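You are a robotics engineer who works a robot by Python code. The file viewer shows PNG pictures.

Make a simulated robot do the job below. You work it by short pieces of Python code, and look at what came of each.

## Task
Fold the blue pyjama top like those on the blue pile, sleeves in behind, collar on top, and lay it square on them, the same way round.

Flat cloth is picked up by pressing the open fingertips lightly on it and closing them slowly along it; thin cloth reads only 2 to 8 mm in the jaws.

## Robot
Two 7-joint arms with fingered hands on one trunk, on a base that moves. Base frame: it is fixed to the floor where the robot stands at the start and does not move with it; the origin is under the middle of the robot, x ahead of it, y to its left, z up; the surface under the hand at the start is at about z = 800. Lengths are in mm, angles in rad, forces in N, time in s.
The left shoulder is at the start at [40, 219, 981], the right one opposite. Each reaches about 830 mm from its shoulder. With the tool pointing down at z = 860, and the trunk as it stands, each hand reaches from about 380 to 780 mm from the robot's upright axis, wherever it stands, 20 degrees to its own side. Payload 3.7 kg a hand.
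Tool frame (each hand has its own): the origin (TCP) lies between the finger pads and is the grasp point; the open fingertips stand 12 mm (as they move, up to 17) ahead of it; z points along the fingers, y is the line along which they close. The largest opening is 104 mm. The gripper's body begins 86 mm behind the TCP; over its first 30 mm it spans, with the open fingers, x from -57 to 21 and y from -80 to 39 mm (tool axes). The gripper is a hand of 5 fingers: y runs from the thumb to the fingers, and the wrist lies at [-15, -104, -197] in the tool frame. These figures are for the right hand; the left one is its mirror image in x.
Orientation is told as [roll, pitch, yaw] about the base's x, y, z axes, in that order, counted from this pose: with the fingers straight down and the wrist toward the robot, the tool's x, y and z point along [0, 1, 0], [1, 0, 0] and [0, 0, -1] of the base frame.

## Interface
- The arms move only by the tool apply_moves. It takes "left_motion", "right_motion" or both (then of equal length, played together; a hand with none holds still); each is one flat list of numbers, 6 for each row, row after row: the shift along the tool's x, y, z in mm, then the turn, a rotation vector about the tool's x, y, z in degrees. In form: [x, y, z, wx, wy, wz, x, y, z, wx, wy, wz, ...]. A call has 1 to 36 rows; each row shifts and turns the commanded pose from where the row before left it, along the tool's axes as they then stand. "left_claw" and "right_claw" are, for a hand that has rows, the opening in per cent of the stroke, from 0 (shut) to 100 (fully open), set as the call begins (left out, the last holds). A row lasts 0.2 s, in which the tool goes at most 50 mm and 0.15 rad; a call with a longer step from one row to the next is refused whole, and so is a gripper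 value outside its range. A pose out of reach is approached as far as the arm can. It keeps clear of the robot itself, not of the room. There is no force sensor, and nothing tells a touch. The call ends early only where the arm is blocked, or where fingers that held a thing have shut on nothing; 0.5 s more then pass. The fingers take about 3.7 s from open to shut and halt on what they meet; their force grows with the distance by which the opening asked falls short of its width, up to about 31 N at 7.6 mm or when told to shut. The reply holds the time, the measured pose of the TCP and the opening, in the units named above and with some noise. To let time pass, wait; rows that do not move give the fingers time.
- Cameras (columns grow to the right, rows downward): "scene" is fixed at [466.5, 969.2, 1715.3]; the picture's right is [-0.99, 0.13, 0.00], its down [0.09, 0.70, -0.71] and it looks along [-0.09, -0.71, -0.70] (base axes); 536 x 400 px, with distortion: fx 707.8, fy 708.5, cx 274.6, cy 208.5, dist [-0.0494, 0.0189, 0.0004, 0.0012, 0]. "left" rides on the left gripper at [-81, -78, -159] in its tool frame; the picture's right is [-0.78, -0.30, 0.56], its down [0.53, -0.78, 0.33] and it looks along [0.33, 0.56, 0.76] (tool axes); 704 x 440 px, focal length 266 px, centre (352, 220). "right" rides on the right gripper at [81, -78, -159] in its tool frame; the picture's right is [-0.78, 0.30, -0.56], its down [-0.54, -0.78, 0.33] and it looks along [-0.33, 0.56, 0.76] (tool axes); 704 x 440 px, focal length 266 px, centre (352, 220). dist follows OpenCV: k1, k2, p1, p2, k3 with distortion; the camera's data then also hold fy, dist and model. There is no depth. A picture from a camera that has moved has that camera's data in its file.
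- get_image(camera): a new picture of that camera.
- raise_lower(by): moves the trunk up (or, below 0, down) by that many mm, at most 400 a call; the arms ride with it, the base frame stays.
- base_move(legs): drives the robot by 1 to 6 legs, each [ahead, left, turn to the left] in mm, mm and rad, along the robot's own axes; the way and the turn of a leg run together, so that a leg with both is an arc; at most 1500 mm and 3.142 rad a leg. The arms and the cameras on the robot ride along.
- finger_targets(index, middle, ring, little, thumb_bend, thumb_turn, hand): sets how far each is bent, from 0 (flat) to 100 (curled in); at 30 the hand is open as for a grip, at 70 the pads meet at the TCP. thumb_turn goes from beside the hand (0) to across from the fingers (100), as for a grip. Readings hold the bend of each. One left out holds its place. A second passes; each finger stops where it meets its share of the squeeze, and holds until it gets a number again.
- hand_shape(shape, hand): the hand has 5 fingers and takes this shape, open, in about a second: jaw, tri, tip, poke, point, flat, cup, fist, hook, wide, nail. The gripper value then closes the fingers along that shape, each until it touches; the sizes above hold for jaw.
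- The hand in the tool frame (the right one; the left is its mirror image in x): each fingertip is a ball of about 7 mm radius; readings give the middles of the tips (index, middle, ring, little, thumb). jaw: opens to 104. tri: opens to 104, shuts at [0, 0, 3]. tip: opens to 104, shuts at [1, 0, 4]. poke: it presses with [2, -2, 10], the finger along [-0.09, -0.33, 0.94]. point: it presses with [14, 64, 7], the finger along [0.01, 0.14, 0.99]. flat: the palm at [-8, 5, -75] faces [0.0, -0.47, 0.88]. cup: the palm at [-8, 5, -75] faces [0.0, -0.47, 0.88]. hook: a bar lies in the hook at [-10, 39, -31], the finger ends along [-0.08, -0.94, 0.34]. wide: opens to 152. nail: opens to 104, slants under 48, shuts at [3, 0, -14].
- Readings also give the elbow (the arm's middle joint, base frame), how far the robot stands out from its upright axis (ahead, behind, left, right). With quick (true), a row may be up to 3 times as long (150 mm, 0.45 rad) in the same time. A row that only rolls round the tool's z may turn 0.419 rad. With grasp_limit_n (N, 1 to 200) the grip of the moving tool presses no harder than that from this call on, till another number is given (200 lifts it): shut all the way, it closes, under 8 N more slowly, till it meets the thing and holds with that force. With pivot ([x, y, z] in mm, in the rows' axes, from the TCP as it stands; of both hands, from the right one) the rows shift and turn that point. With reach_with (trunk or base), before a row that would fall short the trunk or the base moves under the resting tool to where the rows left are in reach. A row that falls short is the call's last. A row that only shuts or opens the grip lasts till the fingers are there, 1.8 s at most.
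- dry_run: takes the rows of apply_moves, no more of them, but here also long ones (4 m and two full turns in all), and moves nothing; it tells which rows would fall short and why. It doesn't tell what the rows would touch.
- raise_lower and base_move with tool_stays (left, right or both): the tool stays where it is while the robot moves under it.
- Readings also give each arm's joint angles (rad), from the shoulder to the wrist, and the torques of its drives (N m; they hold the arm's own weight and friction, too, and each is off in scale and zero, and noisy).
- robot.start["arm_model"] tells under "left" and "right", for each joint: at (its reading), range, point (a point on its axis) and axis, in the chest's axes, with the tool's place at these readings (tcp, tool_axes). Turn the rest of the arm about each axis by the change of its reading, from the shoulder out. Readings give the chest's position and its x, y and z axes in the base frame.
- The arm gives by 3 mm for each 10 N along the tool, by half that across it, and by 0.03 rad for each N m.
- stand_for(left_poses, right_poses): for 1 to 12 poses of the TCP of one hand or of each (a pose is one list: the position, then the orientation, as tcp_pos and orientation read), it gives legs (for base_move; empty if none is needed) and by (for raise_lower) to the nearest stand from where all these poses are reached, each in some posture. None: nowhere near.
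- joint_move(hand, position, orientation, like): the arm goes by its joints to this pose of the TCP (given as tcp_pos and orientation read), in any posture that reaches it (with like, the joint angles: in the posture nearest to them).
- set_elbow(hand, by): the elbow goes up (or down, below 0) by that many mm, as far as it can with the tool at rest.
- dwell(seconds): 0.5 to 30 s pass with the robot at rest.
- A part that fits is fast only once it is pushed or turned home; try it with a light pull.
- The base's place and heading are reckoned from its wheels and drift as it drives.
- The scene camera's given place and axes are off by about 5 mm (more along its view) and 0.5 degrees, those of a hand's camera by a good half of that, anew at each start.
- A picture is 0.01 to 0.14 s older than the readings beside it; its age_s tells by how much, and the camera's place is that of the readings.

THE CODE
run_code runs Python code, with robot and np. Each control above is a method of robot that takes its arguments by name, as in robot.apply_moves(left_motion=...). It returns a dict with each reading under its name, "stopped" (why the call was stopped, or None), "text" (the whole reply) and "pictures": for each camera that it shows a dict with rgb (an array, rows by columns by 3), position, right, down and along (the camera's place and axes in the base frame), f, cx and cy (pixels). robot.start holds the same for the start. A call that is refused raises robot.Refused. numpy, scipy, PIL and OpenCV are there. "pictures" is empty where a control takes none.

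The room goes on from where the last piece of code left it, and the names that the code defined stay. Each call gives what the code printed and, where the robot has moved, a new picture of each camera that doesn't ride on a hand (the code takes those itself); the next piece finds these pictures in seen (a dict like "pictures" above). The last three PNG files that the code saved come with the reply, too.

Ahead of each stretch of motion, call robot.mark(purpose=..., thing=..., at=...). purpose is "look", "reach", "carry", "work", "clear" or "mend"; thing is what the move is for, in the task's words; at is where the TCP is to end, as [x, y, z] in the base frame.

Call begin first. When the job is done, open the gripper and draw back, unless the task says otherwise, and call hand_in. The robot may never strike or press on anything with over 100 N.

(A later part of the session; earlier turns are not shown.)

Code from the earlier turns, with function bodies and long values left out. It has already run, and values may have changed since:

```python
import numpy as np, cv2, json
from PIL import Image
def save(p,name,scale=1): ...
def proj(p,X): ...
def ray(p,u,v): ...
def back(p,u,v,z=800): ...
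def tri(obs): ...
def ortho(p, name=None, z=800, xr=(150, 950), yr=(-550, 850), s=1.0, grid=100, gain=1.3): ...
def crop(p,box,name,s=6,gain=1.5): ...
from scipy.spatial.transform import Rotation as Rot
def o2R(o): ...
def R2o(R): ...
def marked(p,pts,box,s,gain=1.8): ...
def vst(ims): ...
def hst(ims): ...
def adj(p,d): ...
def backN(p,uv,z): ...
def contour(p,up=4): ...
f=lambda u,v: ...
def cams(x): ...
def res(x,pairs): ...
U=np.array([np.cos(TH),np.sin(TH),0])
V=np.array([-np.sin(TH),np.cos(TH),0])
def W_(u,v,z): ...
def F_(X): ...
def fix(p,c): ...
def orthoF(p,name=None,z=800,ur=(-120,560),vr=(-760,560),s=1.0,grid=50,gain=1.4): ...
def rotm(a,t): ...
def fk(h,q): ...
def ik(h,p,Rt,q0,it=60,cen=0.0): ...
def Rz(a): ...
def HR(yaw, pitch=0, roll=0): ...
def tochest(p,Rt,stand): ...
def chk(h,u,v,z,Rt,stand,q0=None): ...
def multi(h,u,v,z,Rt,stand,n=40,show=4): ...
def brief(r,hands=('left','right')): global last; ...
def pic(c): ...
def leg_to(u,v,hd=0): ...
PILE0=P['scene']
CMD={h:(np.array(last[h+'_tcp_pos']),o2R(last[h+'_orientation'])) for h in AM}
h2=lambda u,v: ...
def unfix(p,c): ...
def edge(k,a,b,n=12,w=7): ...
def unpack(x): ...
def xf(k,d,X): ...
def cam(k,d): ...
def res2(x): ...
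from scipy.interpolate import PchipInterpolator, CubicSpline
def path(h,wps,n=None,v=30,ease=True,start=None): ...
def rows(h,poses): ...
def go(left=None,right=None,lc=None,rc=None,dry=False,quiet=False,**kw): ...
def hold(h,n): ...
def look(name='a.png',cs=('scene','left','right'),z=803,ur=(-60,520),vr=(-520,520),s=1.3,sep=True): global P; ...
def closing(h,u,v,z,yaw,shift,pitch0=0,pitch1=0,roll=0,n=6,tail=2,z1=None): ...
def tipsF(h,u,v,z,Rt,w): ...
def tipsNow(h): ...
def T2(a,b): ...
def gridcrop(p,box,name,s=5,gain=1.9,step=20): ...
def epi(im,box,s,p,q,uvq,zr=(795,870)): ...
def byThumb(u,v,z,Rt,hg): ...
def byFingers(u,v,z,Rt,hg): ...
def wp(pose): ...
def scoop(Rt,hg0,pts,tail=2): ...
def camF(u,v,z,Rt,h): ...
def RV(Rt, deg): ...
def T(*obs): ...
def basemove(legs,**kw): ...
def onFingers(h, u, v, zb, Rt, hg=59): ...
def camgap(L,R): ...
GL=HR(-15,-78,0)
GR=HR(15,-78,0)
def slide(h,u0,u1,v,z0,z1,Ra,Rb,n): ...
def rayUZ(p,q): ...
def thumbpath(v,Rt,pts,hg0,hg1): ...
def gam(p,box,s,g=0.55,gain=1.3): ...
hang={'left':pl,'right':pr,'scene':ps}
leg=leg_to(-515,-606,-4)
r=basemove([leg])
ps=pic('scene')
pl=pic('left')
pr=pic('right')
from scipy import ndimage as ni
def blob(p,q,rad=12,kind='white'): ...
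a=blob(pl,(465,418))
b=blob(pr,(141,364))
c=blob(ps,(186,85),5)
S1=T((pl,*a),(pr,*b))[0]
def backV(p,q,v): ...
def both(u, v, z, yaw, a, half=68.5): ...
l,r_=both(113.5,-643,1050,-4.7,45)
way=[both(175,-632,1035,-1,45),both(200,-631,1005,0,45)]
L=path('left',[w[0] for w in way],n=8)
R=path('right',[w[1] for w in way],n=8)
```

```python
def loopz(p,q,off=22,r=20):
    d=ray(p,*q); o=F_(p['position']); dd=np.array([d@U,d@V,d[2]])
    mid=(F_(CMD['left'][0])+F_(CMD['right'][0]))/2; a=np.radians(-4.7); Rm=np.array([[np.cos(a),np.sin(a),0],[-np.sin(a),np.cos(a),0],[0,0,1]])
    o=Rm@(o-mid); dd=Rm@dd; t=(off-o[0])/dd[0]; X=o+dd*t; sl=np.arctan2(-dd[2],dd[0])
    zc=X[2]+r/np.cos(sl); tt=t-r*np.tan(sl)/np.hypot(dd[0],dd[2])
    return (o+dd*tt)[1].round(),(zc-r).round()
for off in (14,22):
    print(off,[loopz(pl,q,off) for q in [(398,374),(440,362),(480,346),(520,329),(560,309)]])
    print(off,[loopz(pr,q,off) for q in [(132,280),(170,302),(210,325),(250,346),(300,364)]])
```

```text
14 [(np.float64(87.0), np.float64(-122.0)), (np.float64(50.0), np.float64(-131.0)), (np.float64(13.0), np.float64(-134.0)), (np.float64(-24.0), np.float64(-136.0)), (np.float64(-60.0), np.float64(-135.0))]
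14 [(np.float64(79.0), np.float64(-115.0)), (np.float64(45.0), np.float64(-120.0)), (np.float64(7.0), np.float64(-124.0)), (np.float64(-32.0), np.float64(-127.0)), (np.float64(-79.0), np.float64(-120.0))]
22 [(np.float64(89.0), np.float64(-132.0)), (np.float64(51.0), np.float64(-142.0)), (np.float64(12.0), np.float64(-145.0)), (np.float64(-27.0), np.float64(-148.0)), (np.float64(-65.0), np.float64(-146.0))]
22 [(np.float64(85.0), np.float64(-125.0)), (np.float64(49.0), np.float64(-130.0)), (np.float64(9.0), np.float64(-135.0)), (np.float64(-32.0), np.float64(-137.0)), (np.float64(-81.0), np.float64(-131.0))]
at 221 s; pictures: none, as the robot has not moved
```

```python
way=[both(170,-633,1035,-1.5,45),both(191,-631,1002,0,45),both(178,-631,984,0,43),both(135,-631,964,0,37)]
L=path('left',[w[0] for w in way],n=14); R=path('right',[w[1] for w in way],n=14)
go(left=L,right=R,dry=True)
robot.mark(purpose='carry',thing='blue pyjama top: lay it on the blue pile, fold first',at=[float(x) for x in W_(68,-699,872)])
go(left=L,right=R)
ps=pic('scene'); pl=pic('left'); pr=pic('right')
Image.fromarray(gam(ps,(100,0,320,150),6,g=.75,gain=1.5)).save('a.png')
Image.fromarray(gam(pl,(250,60,704,440),2,g=.7,gain=1.2)).save('b.png')
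Image.fromarray(gam(pr,(0,40,454,440),2,g=.7,gain=1.2)).save('c.png')
```

```text
14 {'left': (np.float64(19.3), np.float64(0.031)), 'right': (np.float64(20.1), np.float64(0.031))} every row is in reach
left fingertips at the last pose, as now bent (base frame): [[513.0, -298.0, 978.0], [491.0, -287.0, 960.0], [500.0, -267.0, 966.0], [493.0, -251.0, 974.0], [496.0, -306.0, 973.0]]
right fingertips at the last pose, as now bent (base frame): [[535.0, -420.0, 977.0], [536.0, -437.0, 967.0], [539.0, -452.0, 967.0], [540.0, -471.0, 975.0], [520.0, -427.0, 966.0]]
t 227.5 stopped None
  left uvz [ 136.4 -564.   963.8] rpy [-12.  -41.6  -4.6] w 6.2 q [ 1.56  0.71 -1.38  1.82  0.37 -1.01  1.39] elbow [-189. -232.  985.]
  right uvz [ 134.3 -701.3  965. ] rpy [ 12.  -41.5   4.2] w 8.7 q [ 1.45  0.53 -1.22  1.69  0.41 -0.93  1.2 ] elbow [ -226. -1004.   957.]
   off cmd [ 1.4 -1.5 -0.2] tau [15.52, -0.4, 5.05, 0.07, -0.72, 0.59, -0.05] 
   tips [[-5.1, 23.6, 3.6], [9.3, -4.2, 0.8], [27.9, 9.4, 0.0], [42.5, 10.2, -12.0], [-12.5, 7.5, -2.6]] [58.0, 73.0, 69.0, 70.0, 80.0, 97.0]
   off cmd [-0.7 -1.8  1. ] tau [16.42, 0.97, 7.1, 1.8, -0.57, 0.28, -0.1] 
   tips [[5.0, 20.0, 2.8], [-13.0, 10.9, 4.6], [-26.9, 10.2, -0.5], [-43.5, 11.6, -11.7], [3.0, 0.8, -0.1]] [61.0, 66.0, 68.0, 68.0, 72.0, 100.0]
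at 228 s; pictures: scene, a.png, b.png, c.png
```

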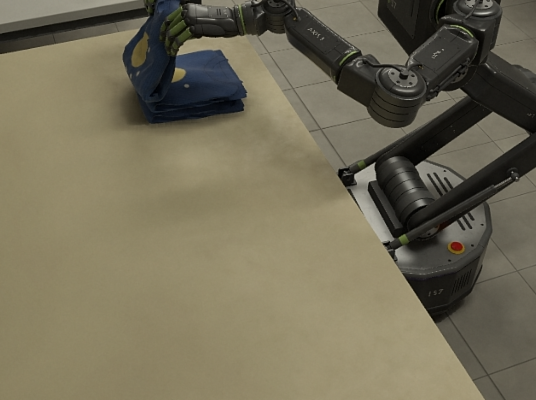

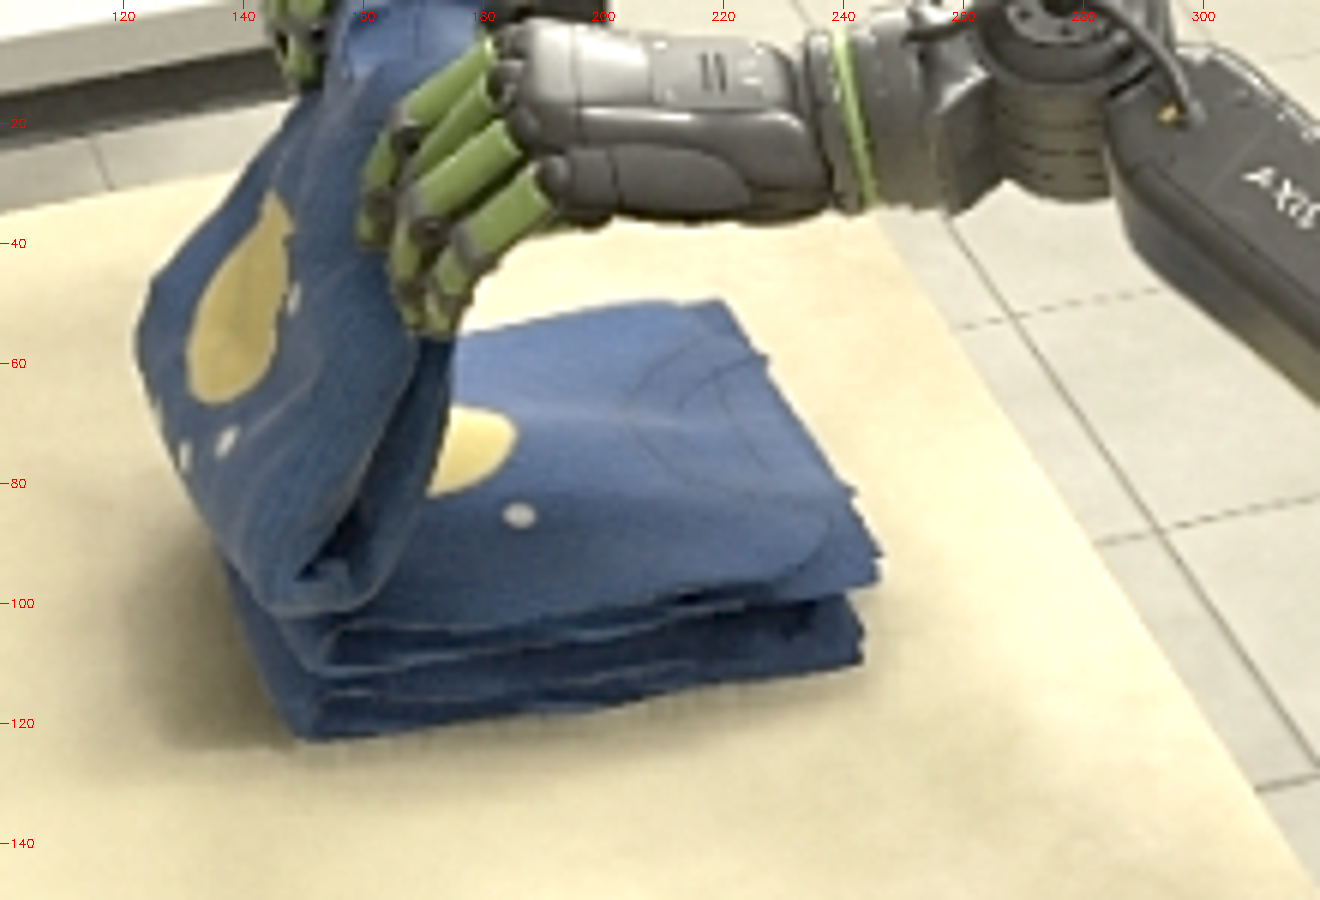

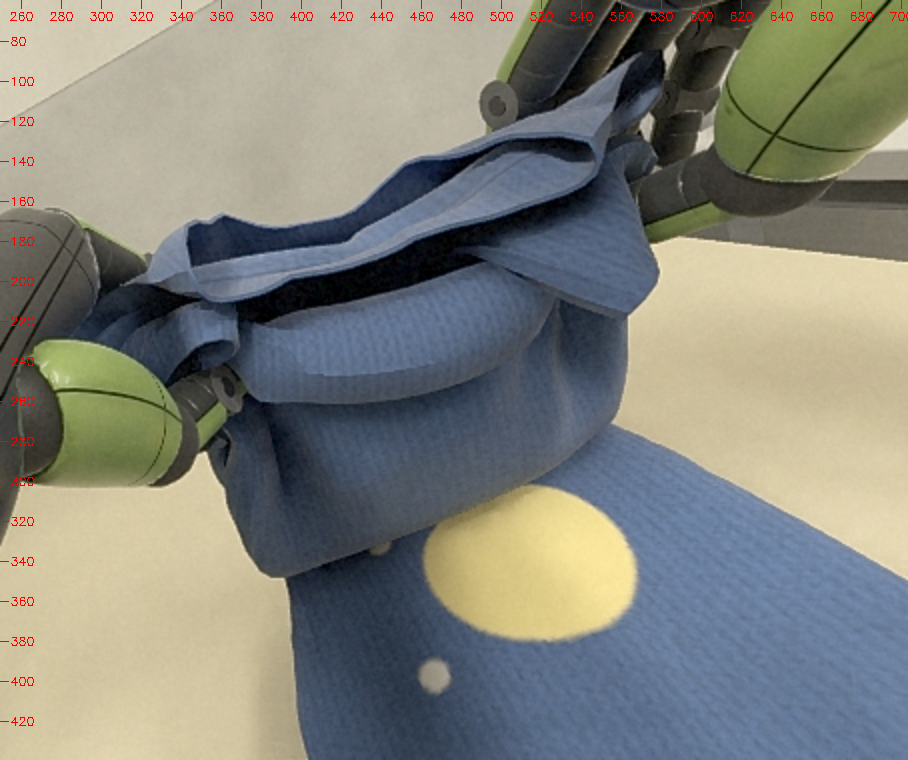

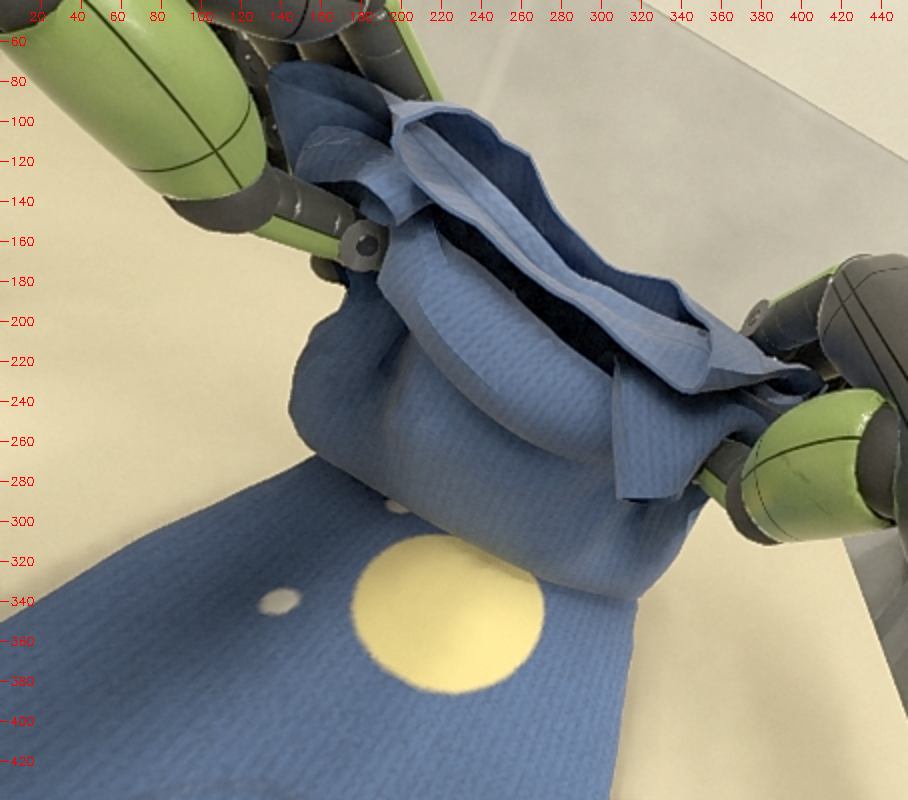

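```python
way=[both(102,-631,936,0,30),both(79,-631,904,0,23),both(71,-631,880,0,18)]
L=path('left',[w[0] for w in way],n=9); R=path('right',[w[1] for w in way],n=9)
go(left=L,right=R,dry=True)
go(left=L,right=R)
ps=pic('scene'); pl=pic('left'); pr=pic('right')
Image.fromarray(gam(ps,(100,0,320,150),6,g=.75,gain=1.5)).save('a.png')
Image.fromarray(gam(pl,(250,60,704,440),2,g=.7,gain=1.2)).save('b.png')
Image.fromarray(gam(pr,(0,40,454,440),2,g=.7,gain=1.2)).save('c.png')
print(tipsNow('left'),tipsNow('right'))
```

```text
9 {'left': (np.float64(18.7), np.float64(0.056)), 'right': (np.float64(18.7), np.float64(0.056))} every row is in reach
left fingertips at the last pose, as now bent (base frame): [[446.0, -312.0, 899.0], [430.0, -299.0, 876.0], [437.0, -280.0, 886.0], [427.0, -265.0, 892.0], [431.0, -320.0, 889.0]]
right fingertips at the last pose, as now bent (base frame): [[467.0, -435.0, 897.0], [472.0, -450.0, 887.0], [475.0, -466.0, 888.0], [473.0, -485.0, 893.0], [457.0, -441.0, 882.0]]
t 230.3 stopped None
  left uvz [  72.1 -563.7  880.5] rpy [ -8.8 -60.5  -7.2] w 6.2 q [ 1.2   0.79 -1.48  2.08 -0.48 -1.13  1.74] elbow [-219. -208.  900.]
  right uvz [  69.7 -701.9  881.3] rpy [  8.8 -60.    6.7] w 7.6 q [ 1.02  0.64 -1.23  1.98 -0.45 -0.9   1.55] elbow [ -279. -1030.   850.]
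   off cmd [ 1.1 -1.2  0.5] tau [12.91, 0.89, 4.97, 1.91, -0.94, -0.24, -0.02] 
   tips [[-5.1, 23.6, 3.6], [9.3, -4.2, 0.8], [27.9, 9.4, 0.0], [42.5, 10.2, -12.0], [-12.1, 8.1, -3.3]] [58.0, 73.0, 69.0, 70.0, 80.0, 97.0]
   off cmd [-1.3 -2.4  1.3] tau [13.85, 2.1, 6.2, 3.32, -0.78, -0.09, -0.12] 
   tips [[5.7, 20.7, 3.8], [-12.0, 11.7, 5.2], [-26.8, 9.4, -0.2], [-42.6, 10.5, -12.2], [4.3, 1.7, -0.9]] [60.0, 65.0, 69.0, 69.0, 74.0, 100.0]
[[  85.3 -571.   892.7]
 [  73.1 -554.7  868.8]
 [  83.8 -537.4  879.6]
 [  77.9 -520.2  885. ]
 [  70.2 -575.   883.1]] [[  81.7 -694.2  890.8]
 [  82.8 -711.4  880.9]
 [  80.8 -727.2  880.5]
 [  75.3 -745.5  886.2]
 [  68.7 -697.8  876.5]]
at 231 s; pictures: scene, a.png, b.png, c.png
```

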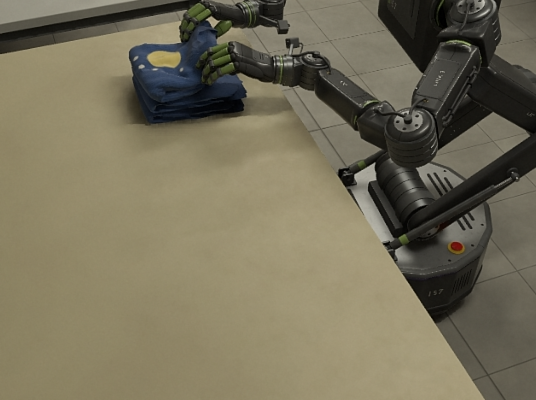

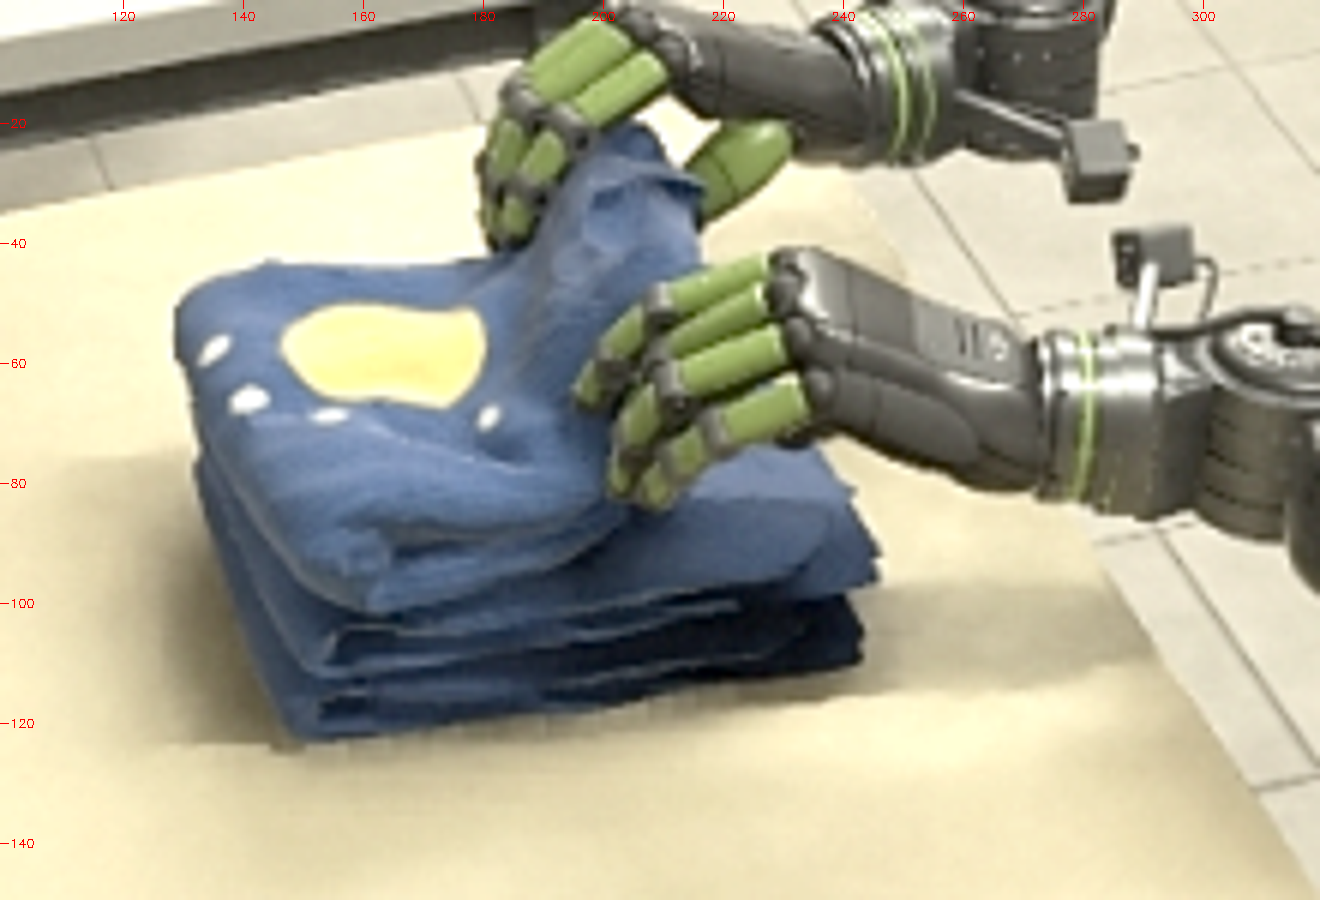

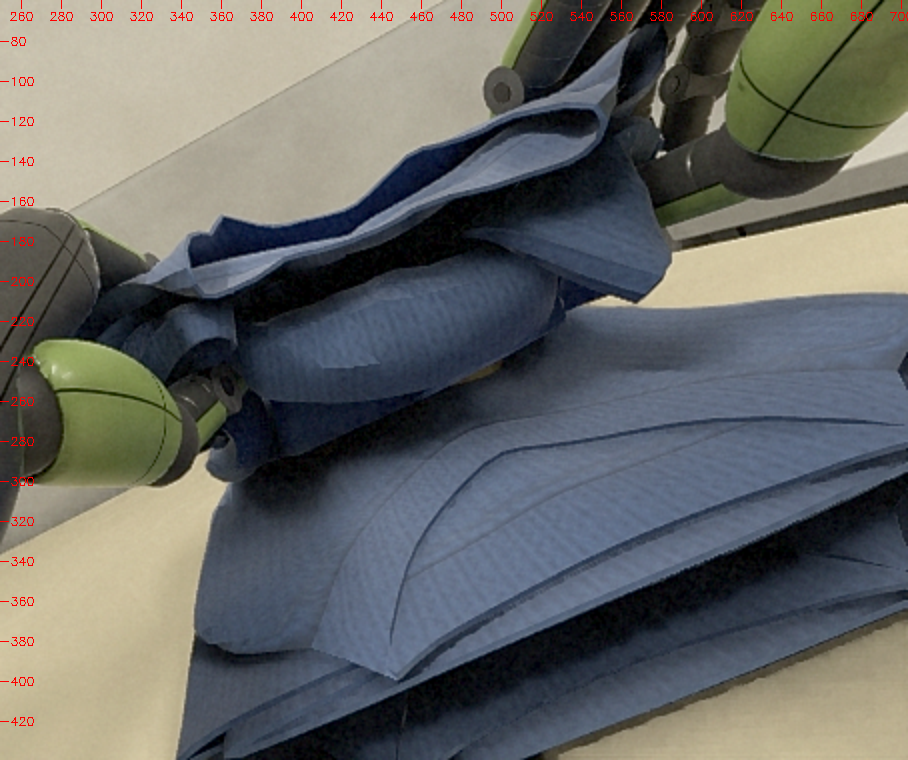

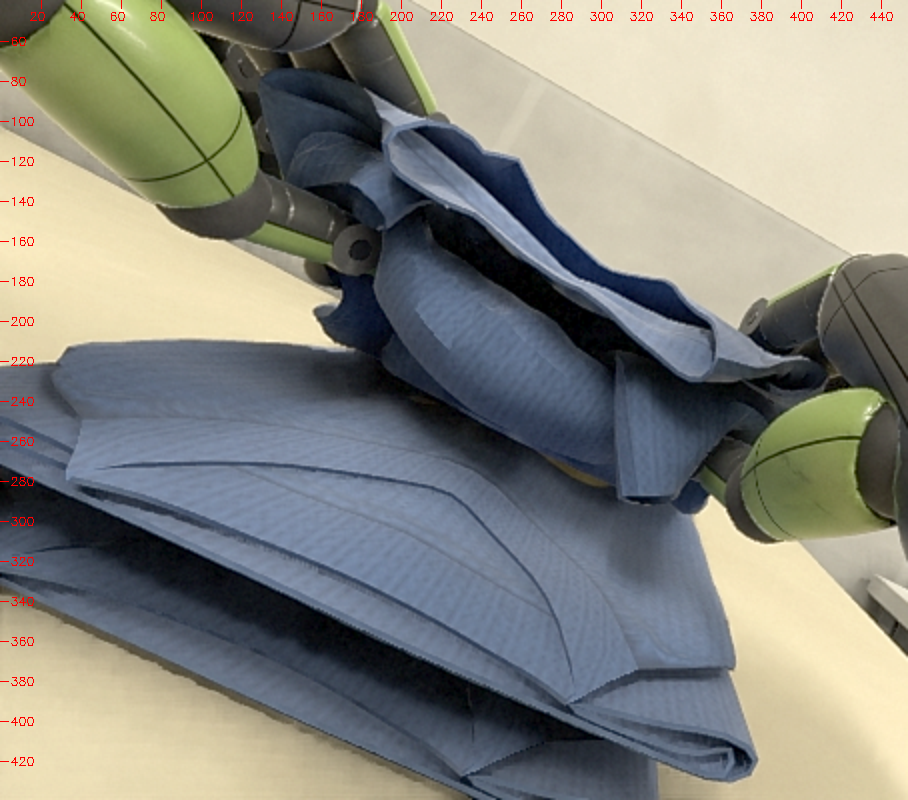

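```python
print('pile collar L',T((pl,448,399),(pr,32,279)),' R',F_(back(pr,283,391,833)).round(),'pile hem R',F_(back(pr,374,427,824)).round(),'hem L',F_(back(pl,339,438,822)).round())
print('far end',[F_(back(ps,*q,z)).round().tolist() for q,z in [((128.5,53),878),((132,72),872),((150,95),870),((161,101),856)]])
def release(h,hg0,pts,a0,a1,hg1=36,rate=15):
    G=GL if h=='left' else GR; v0=F_(CMD[h][0])[1]
    pts=np.array(pts,float); Tn=pts[-1,0]; n=int(round(Tn/.2)); f=PchipInterpolator(pts[:,0],pts[:,1:]); out=[]
    for i in range(1,n+1):
        t=i*.2; u,z=f(t); Rt=RV(G,a0+(a1-a0)*t/Tn); p=F_(byThumb(u,v0,z,Rt,min(hg1,hg0+rate*t))[0]); out.append((W_(p[0],v0,p[2]),Rt))
    return out
L=release('left',-8,[(0,77,886),(1.2,62,877),(3.0,34,872)],18,10)
R=release('right',-2,[(0,74,881),(1.2,61,876),(3.0,34,873)],18,10)
print([F_(p[0]).round().tolist() for p in L[::2]]); print([F_(p[0]).round().tolist() for p in R[::2]]); print(camgap(L,R))
go(left=L,right=R,dry=True)
robot.mark(purpose='clear',thing='blue pyjama top: let go and unroll the hem with the thumbs',at=[float(x) for x in W_(-45,-700,900)])
go(left=L,right=R,lc=55,rc=55)
ps=pic('scene'); pl=pic('left'); pr=pic('right')
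Image.fromarray(gam(ps,(100,0,320,150),6,g=.75,gain=1.5)).save('a.png')
Image.fromarray(gam(pl,(250,60,704,440),3,g=.65,gain=1.2)).save('b.png')
Image.fromarray(gam(pr,(0,40,454,440),3,g=.65,gain=1.2)).save('c.png')
print(tipsNow('left'),tipsNow('right'))
```

```text
pile collar L (array([ -14.4, -583.6,  829.6]), [array([-1.7, -3.7]), array([-3.6,  2.8])])  R [ -15. -685.  833.] pile hem R [   5. -736.  824.] hem L [   2. -531.  822.]
far end [[208.0, -707.0, 878.0], [215.0, -639.0, 872.0], [198.0, -544.0, 870.0], [178.0, -536.0, 856.0]]
[[70.0, -563.0, 881.0], [68.0, -563.0, 883.0], [65.0, -563.0, 886.0], [62.0, -563.0, 889.0], [58.0, -563.0, 893.0], [54.0, -563.0, 897.0], [50.0, -563.0, 902.0], [44.0, -563.0, 907.0]]
[[70.0, -700.0, 882.0], [68.0, -700.0, 886.0], [66.0, -700.0, 890.0], [64.0, -700.0, 894.0], [61.0, -699.0, 899.0], [57.0, -700.0, 903.0], [52.0, -700.0, 908.0], [44.0, -700.0, 908.0]]
[69. 69. 69. 70. 70. 70. 70. 70. 70. 70. 70. 70. 70. 69. 69.]
15 {'left': (np.float64(3.6), np.float64(0.009)), 'right': (np.float64(3.8), np.float64(0.009))} every row is in reach
left fingertips at the last pose, as now bent (base frame): [[417.0, -319.0, 927.0], [405.0, -305.0, 903.0], [410.0, -286.0, 914.0], [400.0, -271.0, 919.0], [404.0, -326.0, 916.0]]
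right fingertips at the last pose, as now bent (base frame): [[440.0, -439.0, 927.0], [446.0, -456.0, 916.0], [447.0, -472.0, 916.0], [445.0, -491.0, 922.0], [430.0, -446.0, 911.0]]
t 238.0 stopped None
  left uvz [  45.  -562.4  906.4] rpy [ -6.9 -68.3  -8.7] w 57.4 q [ 1.16  0.81 -1.48  2.17 -0.65 -1.2   1.74] elbow [-225. -204.  892.]
  right uvz [  43.2 -701.2  909.2] rpy [  5.9 -68.1   9.4] w 57.7 q [ 0.97  0.66 -1.22  2.07 -0.63 -0.93  1.58] elbow [ -290. -1035.   842.]
   off cmd [ 0.7  0.1 -0.2] tau [12.14, 2.0, 4.62, 1.93, -0.95, -0.02, 0.0] 
   tips [[-6.1, 34.5, 3.9], [10.9, 36.1, 3.9], [27.8, 36.1, -0.6], [42.0, 37.8, -12.9], [0.8, -36.4, 3.2]] [48.0, 48.0, 48.0, 48.0, 48.0, 100.0]
   off cmd [-1.1 -1.7  1.6] tau [12.7, 1.22, 6.13, 3.75, -0.65, -0.26, -0.12] 
   tips [[6.4, 35.3, 3.5], [-10.4, 36.0, 3.9], [-27.6, 35.6, -0.1], [-41.1, 37.6, -12.5], [-0.2, -36.6, 2.2]] [48.0, 48.0, 48.0, 48.0, 47.0, 100.0]
[[  59.5 -571.2  930.3]
 [  64.5 -554.9  931. ]
 [  64.9 -537.4  931.9]
 [  58.2 -520.7  937.4]
 [  34.8 -560.4  864.4]] [[  57.7 -692.   933.9]
 [  62.6 -708.1  933.8]
 [  63.3 -725.7  934.2]
 [  56.4 -741.8  940.2]
 [  31.8 -703.1  867.4]]
at 238 s; pictures: scene, a.png, b.png, c.png
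```

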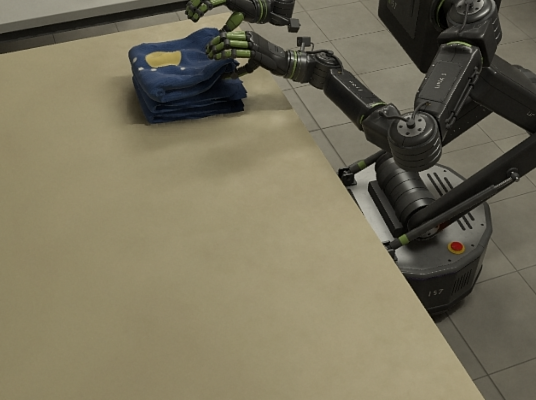

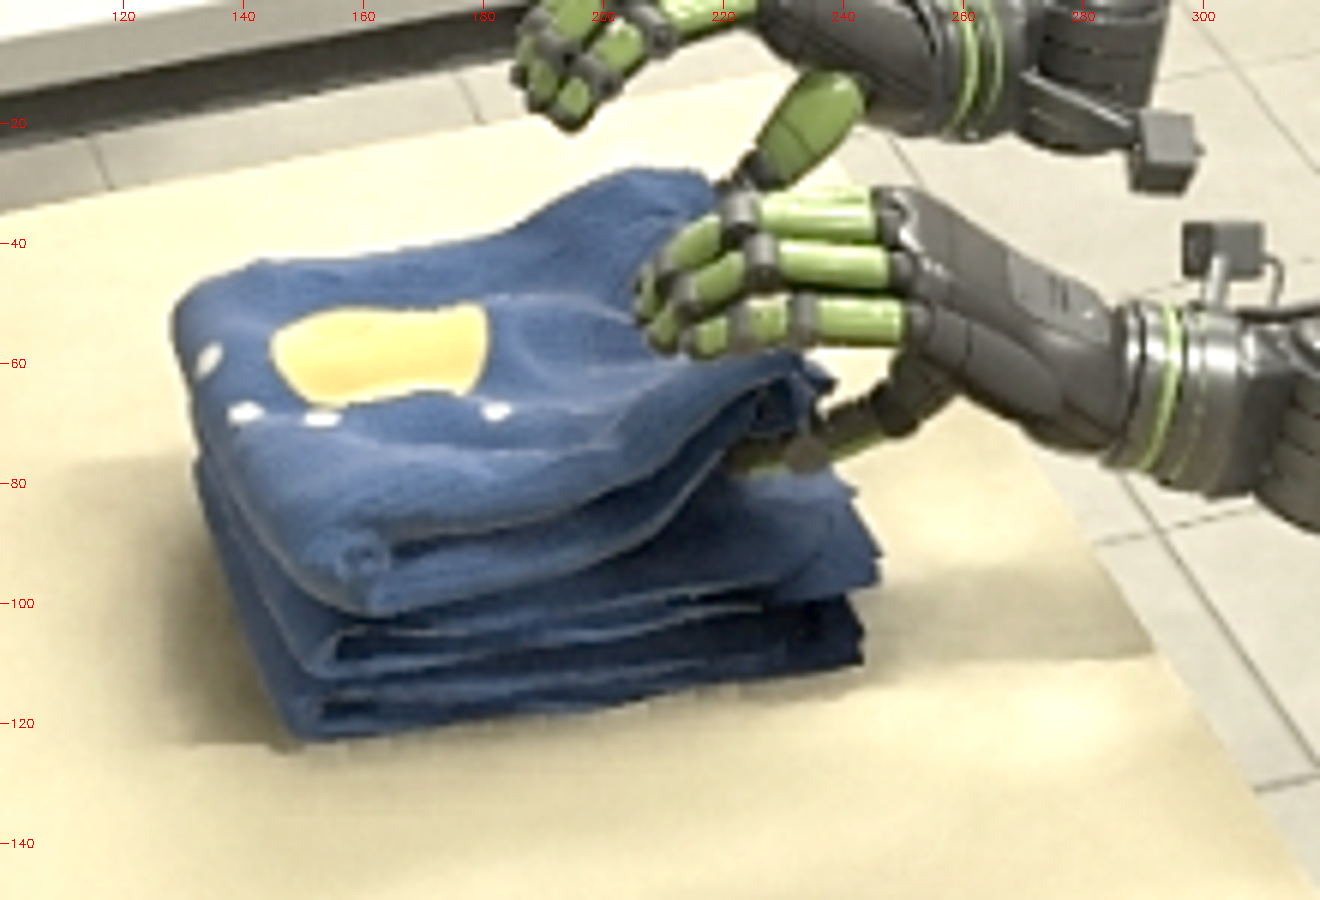

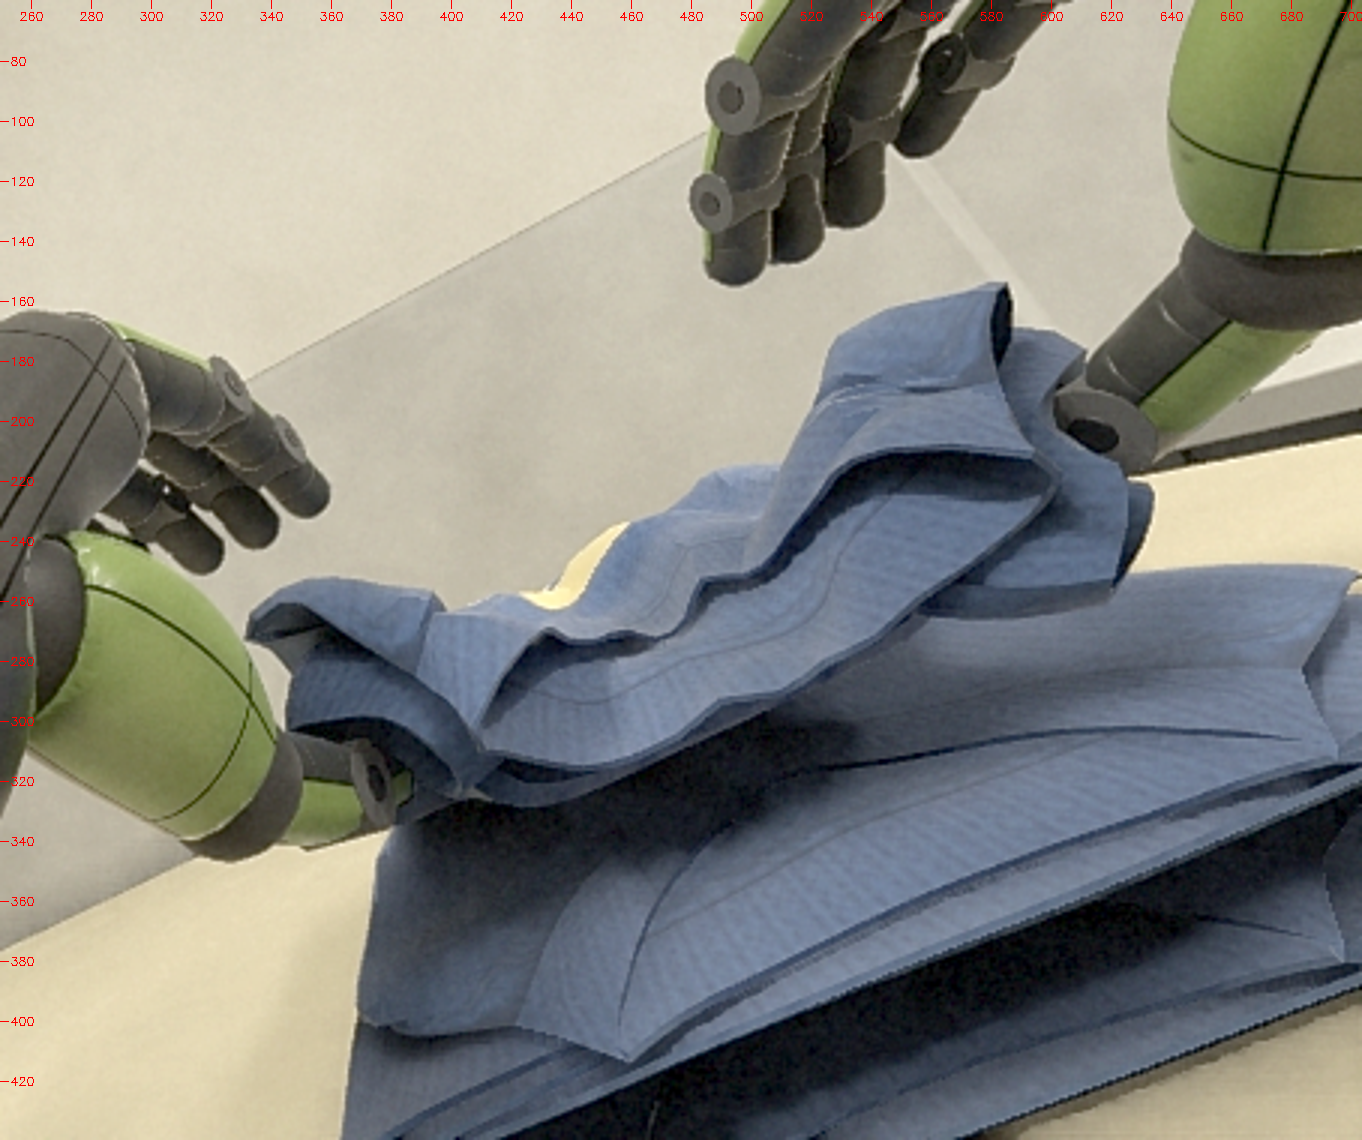

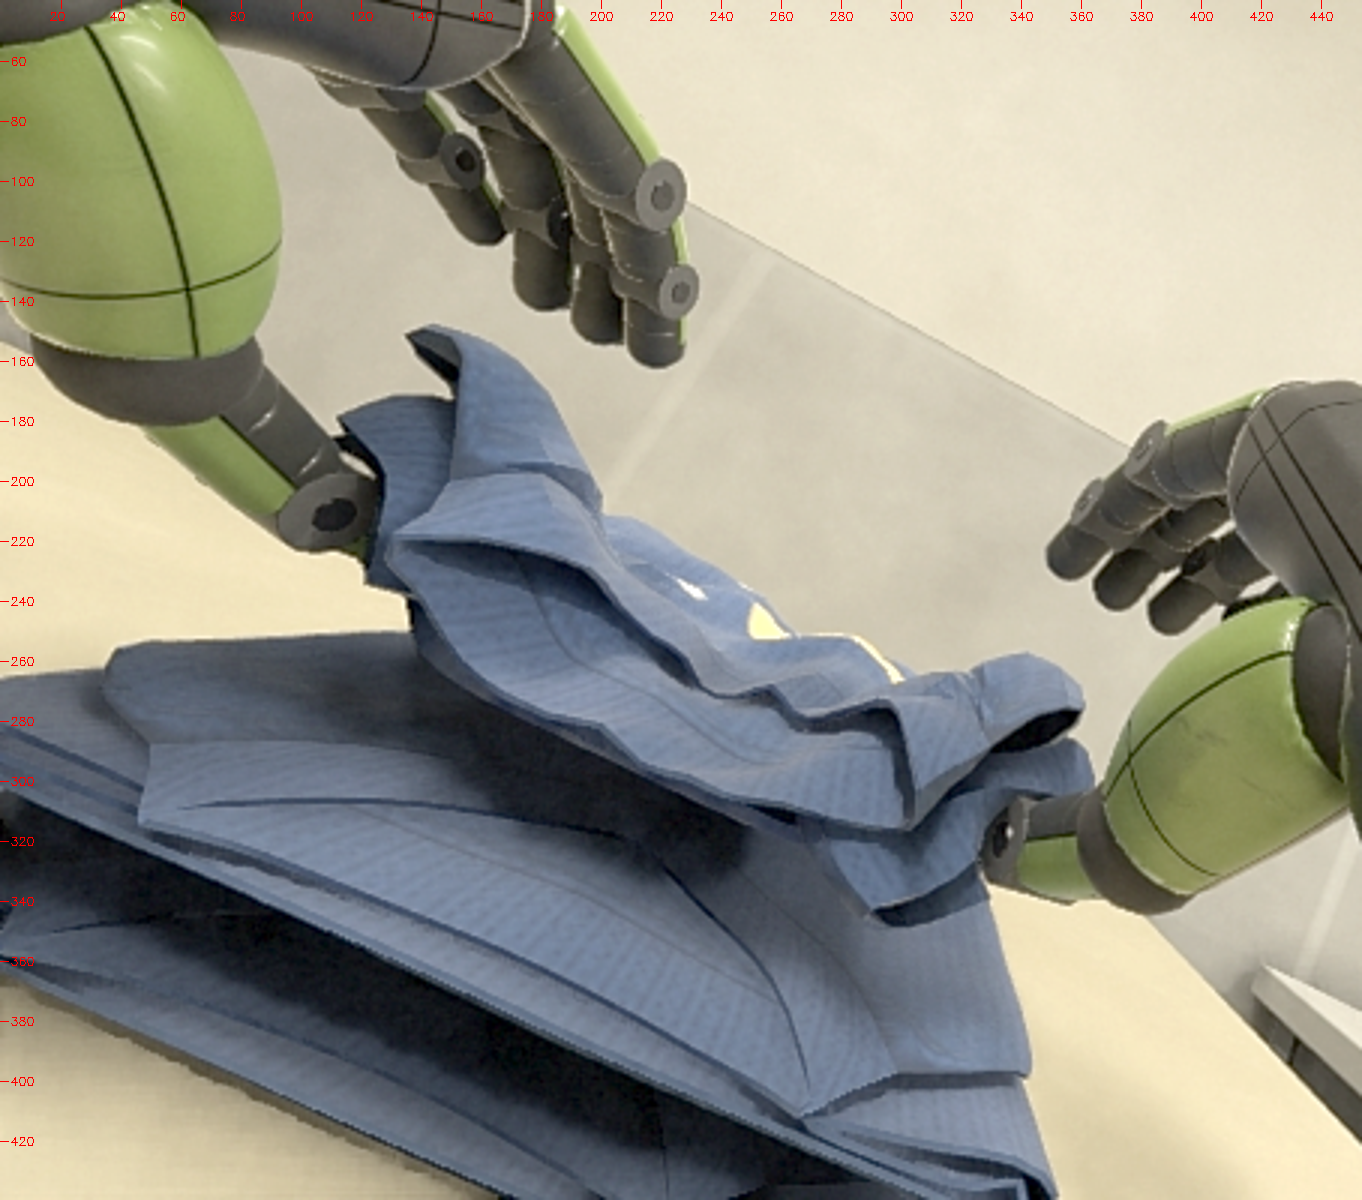

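```python
L=release('left',36,[(0,34,872),(0.8,16,861),(1.6,-14,853),(2.4,-50,856)],10,12)
R=release('right',36,[(0,34,873),(0.8,16,862),(1.6,-14,854),(2.4,-50,857)],10,12)
go(left=L,right=R,dry=True)
go(left=L,right=R)
ps=pic('scene'); pl=pic('left'); pr=pic('right')
Image.fromarray(gam(ps,(100,0,320,150),6,g=.75,gain=1.5)).save('a.png')
Image.fromarray(gam(pl,(280,120,640,400),4,g=.65,gain=1.2)).save('b.png')
Image.fromarray(gam(pr,(60,120,420,400),4,g=.65,gain=1.2)).save('c.png')
```

```text
12 {'left': (np.float64(9.6), np.float64(0.003)), 'right': (np.float64(9.6), np.float64(0.003))} every row is in reach
left fingertips at the last pose, as now bent (base frame): [[341.0, -336.0, 921.0], [342.0, -319.0, 921.0], [340.0, -302.0, 922.0], [329.0, -287.0, 928.0], [312.0, -332.0, 855.0]]
right fingertips at the last pose, as now bent (base frame): [[365.0, -455.0, 923.0], [373.0, -470.0, 924.0], [377.0, -487.0, 924.0], [374.0, -505.0, 931.0], [339.0, -471.0, 858.0]]
t 241.0 stopped None
  left uvz [ -37.8 -561.7  889.8] rpy [ -6.4 -66.4  -9.3] w 57.1 q [ 1.06  0.84 -1.54  2.43 -0.72 -1.4   1.63] elbow [-240. -197.  874.]
  right uvz [ -40.5 -701.7  892.6] rpy [  7.2 -65.9   8.2] w 57.7 q [ 0.86  0.74 -1.26  2.35 -0.67 -1.11  1.5 ] elbow [ -321. -1053.   826.]
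   off cmd [ 0.7  0.8 -0.5] tau [10.82, 1.99, 3.98, 2.29, -0.91, 0.12, -0.02] 
   tips [[-6.1, 34.5, 3.9], [10.9, 36.1, 3.9], [27.8, 36.1, -0.6], [42.0, 37.8, -12.9], [0.0, -36.2, 3.9]] [48.0, 48.0, 48.0, 48.0, 48.0, 100.0]
   off cmd [-2.  -2.2  1.3] tau [10.81, 2.81, 5.45, 4.38, -0.74, -0.08, -0.13] 
   tips [[6.4, 35.3, 3.5], [-10.4, 36.0, 3.9], [-27.6, 35.6, -0.1], [-41.1, 37.6, -12.5], [-0.2, -36.6, 2.2]] [48.0, 48.0, 48.0, 48.0, 47.0, 100.0]
at 241 s; pictures: scene, a.png, b.png, c.png
```

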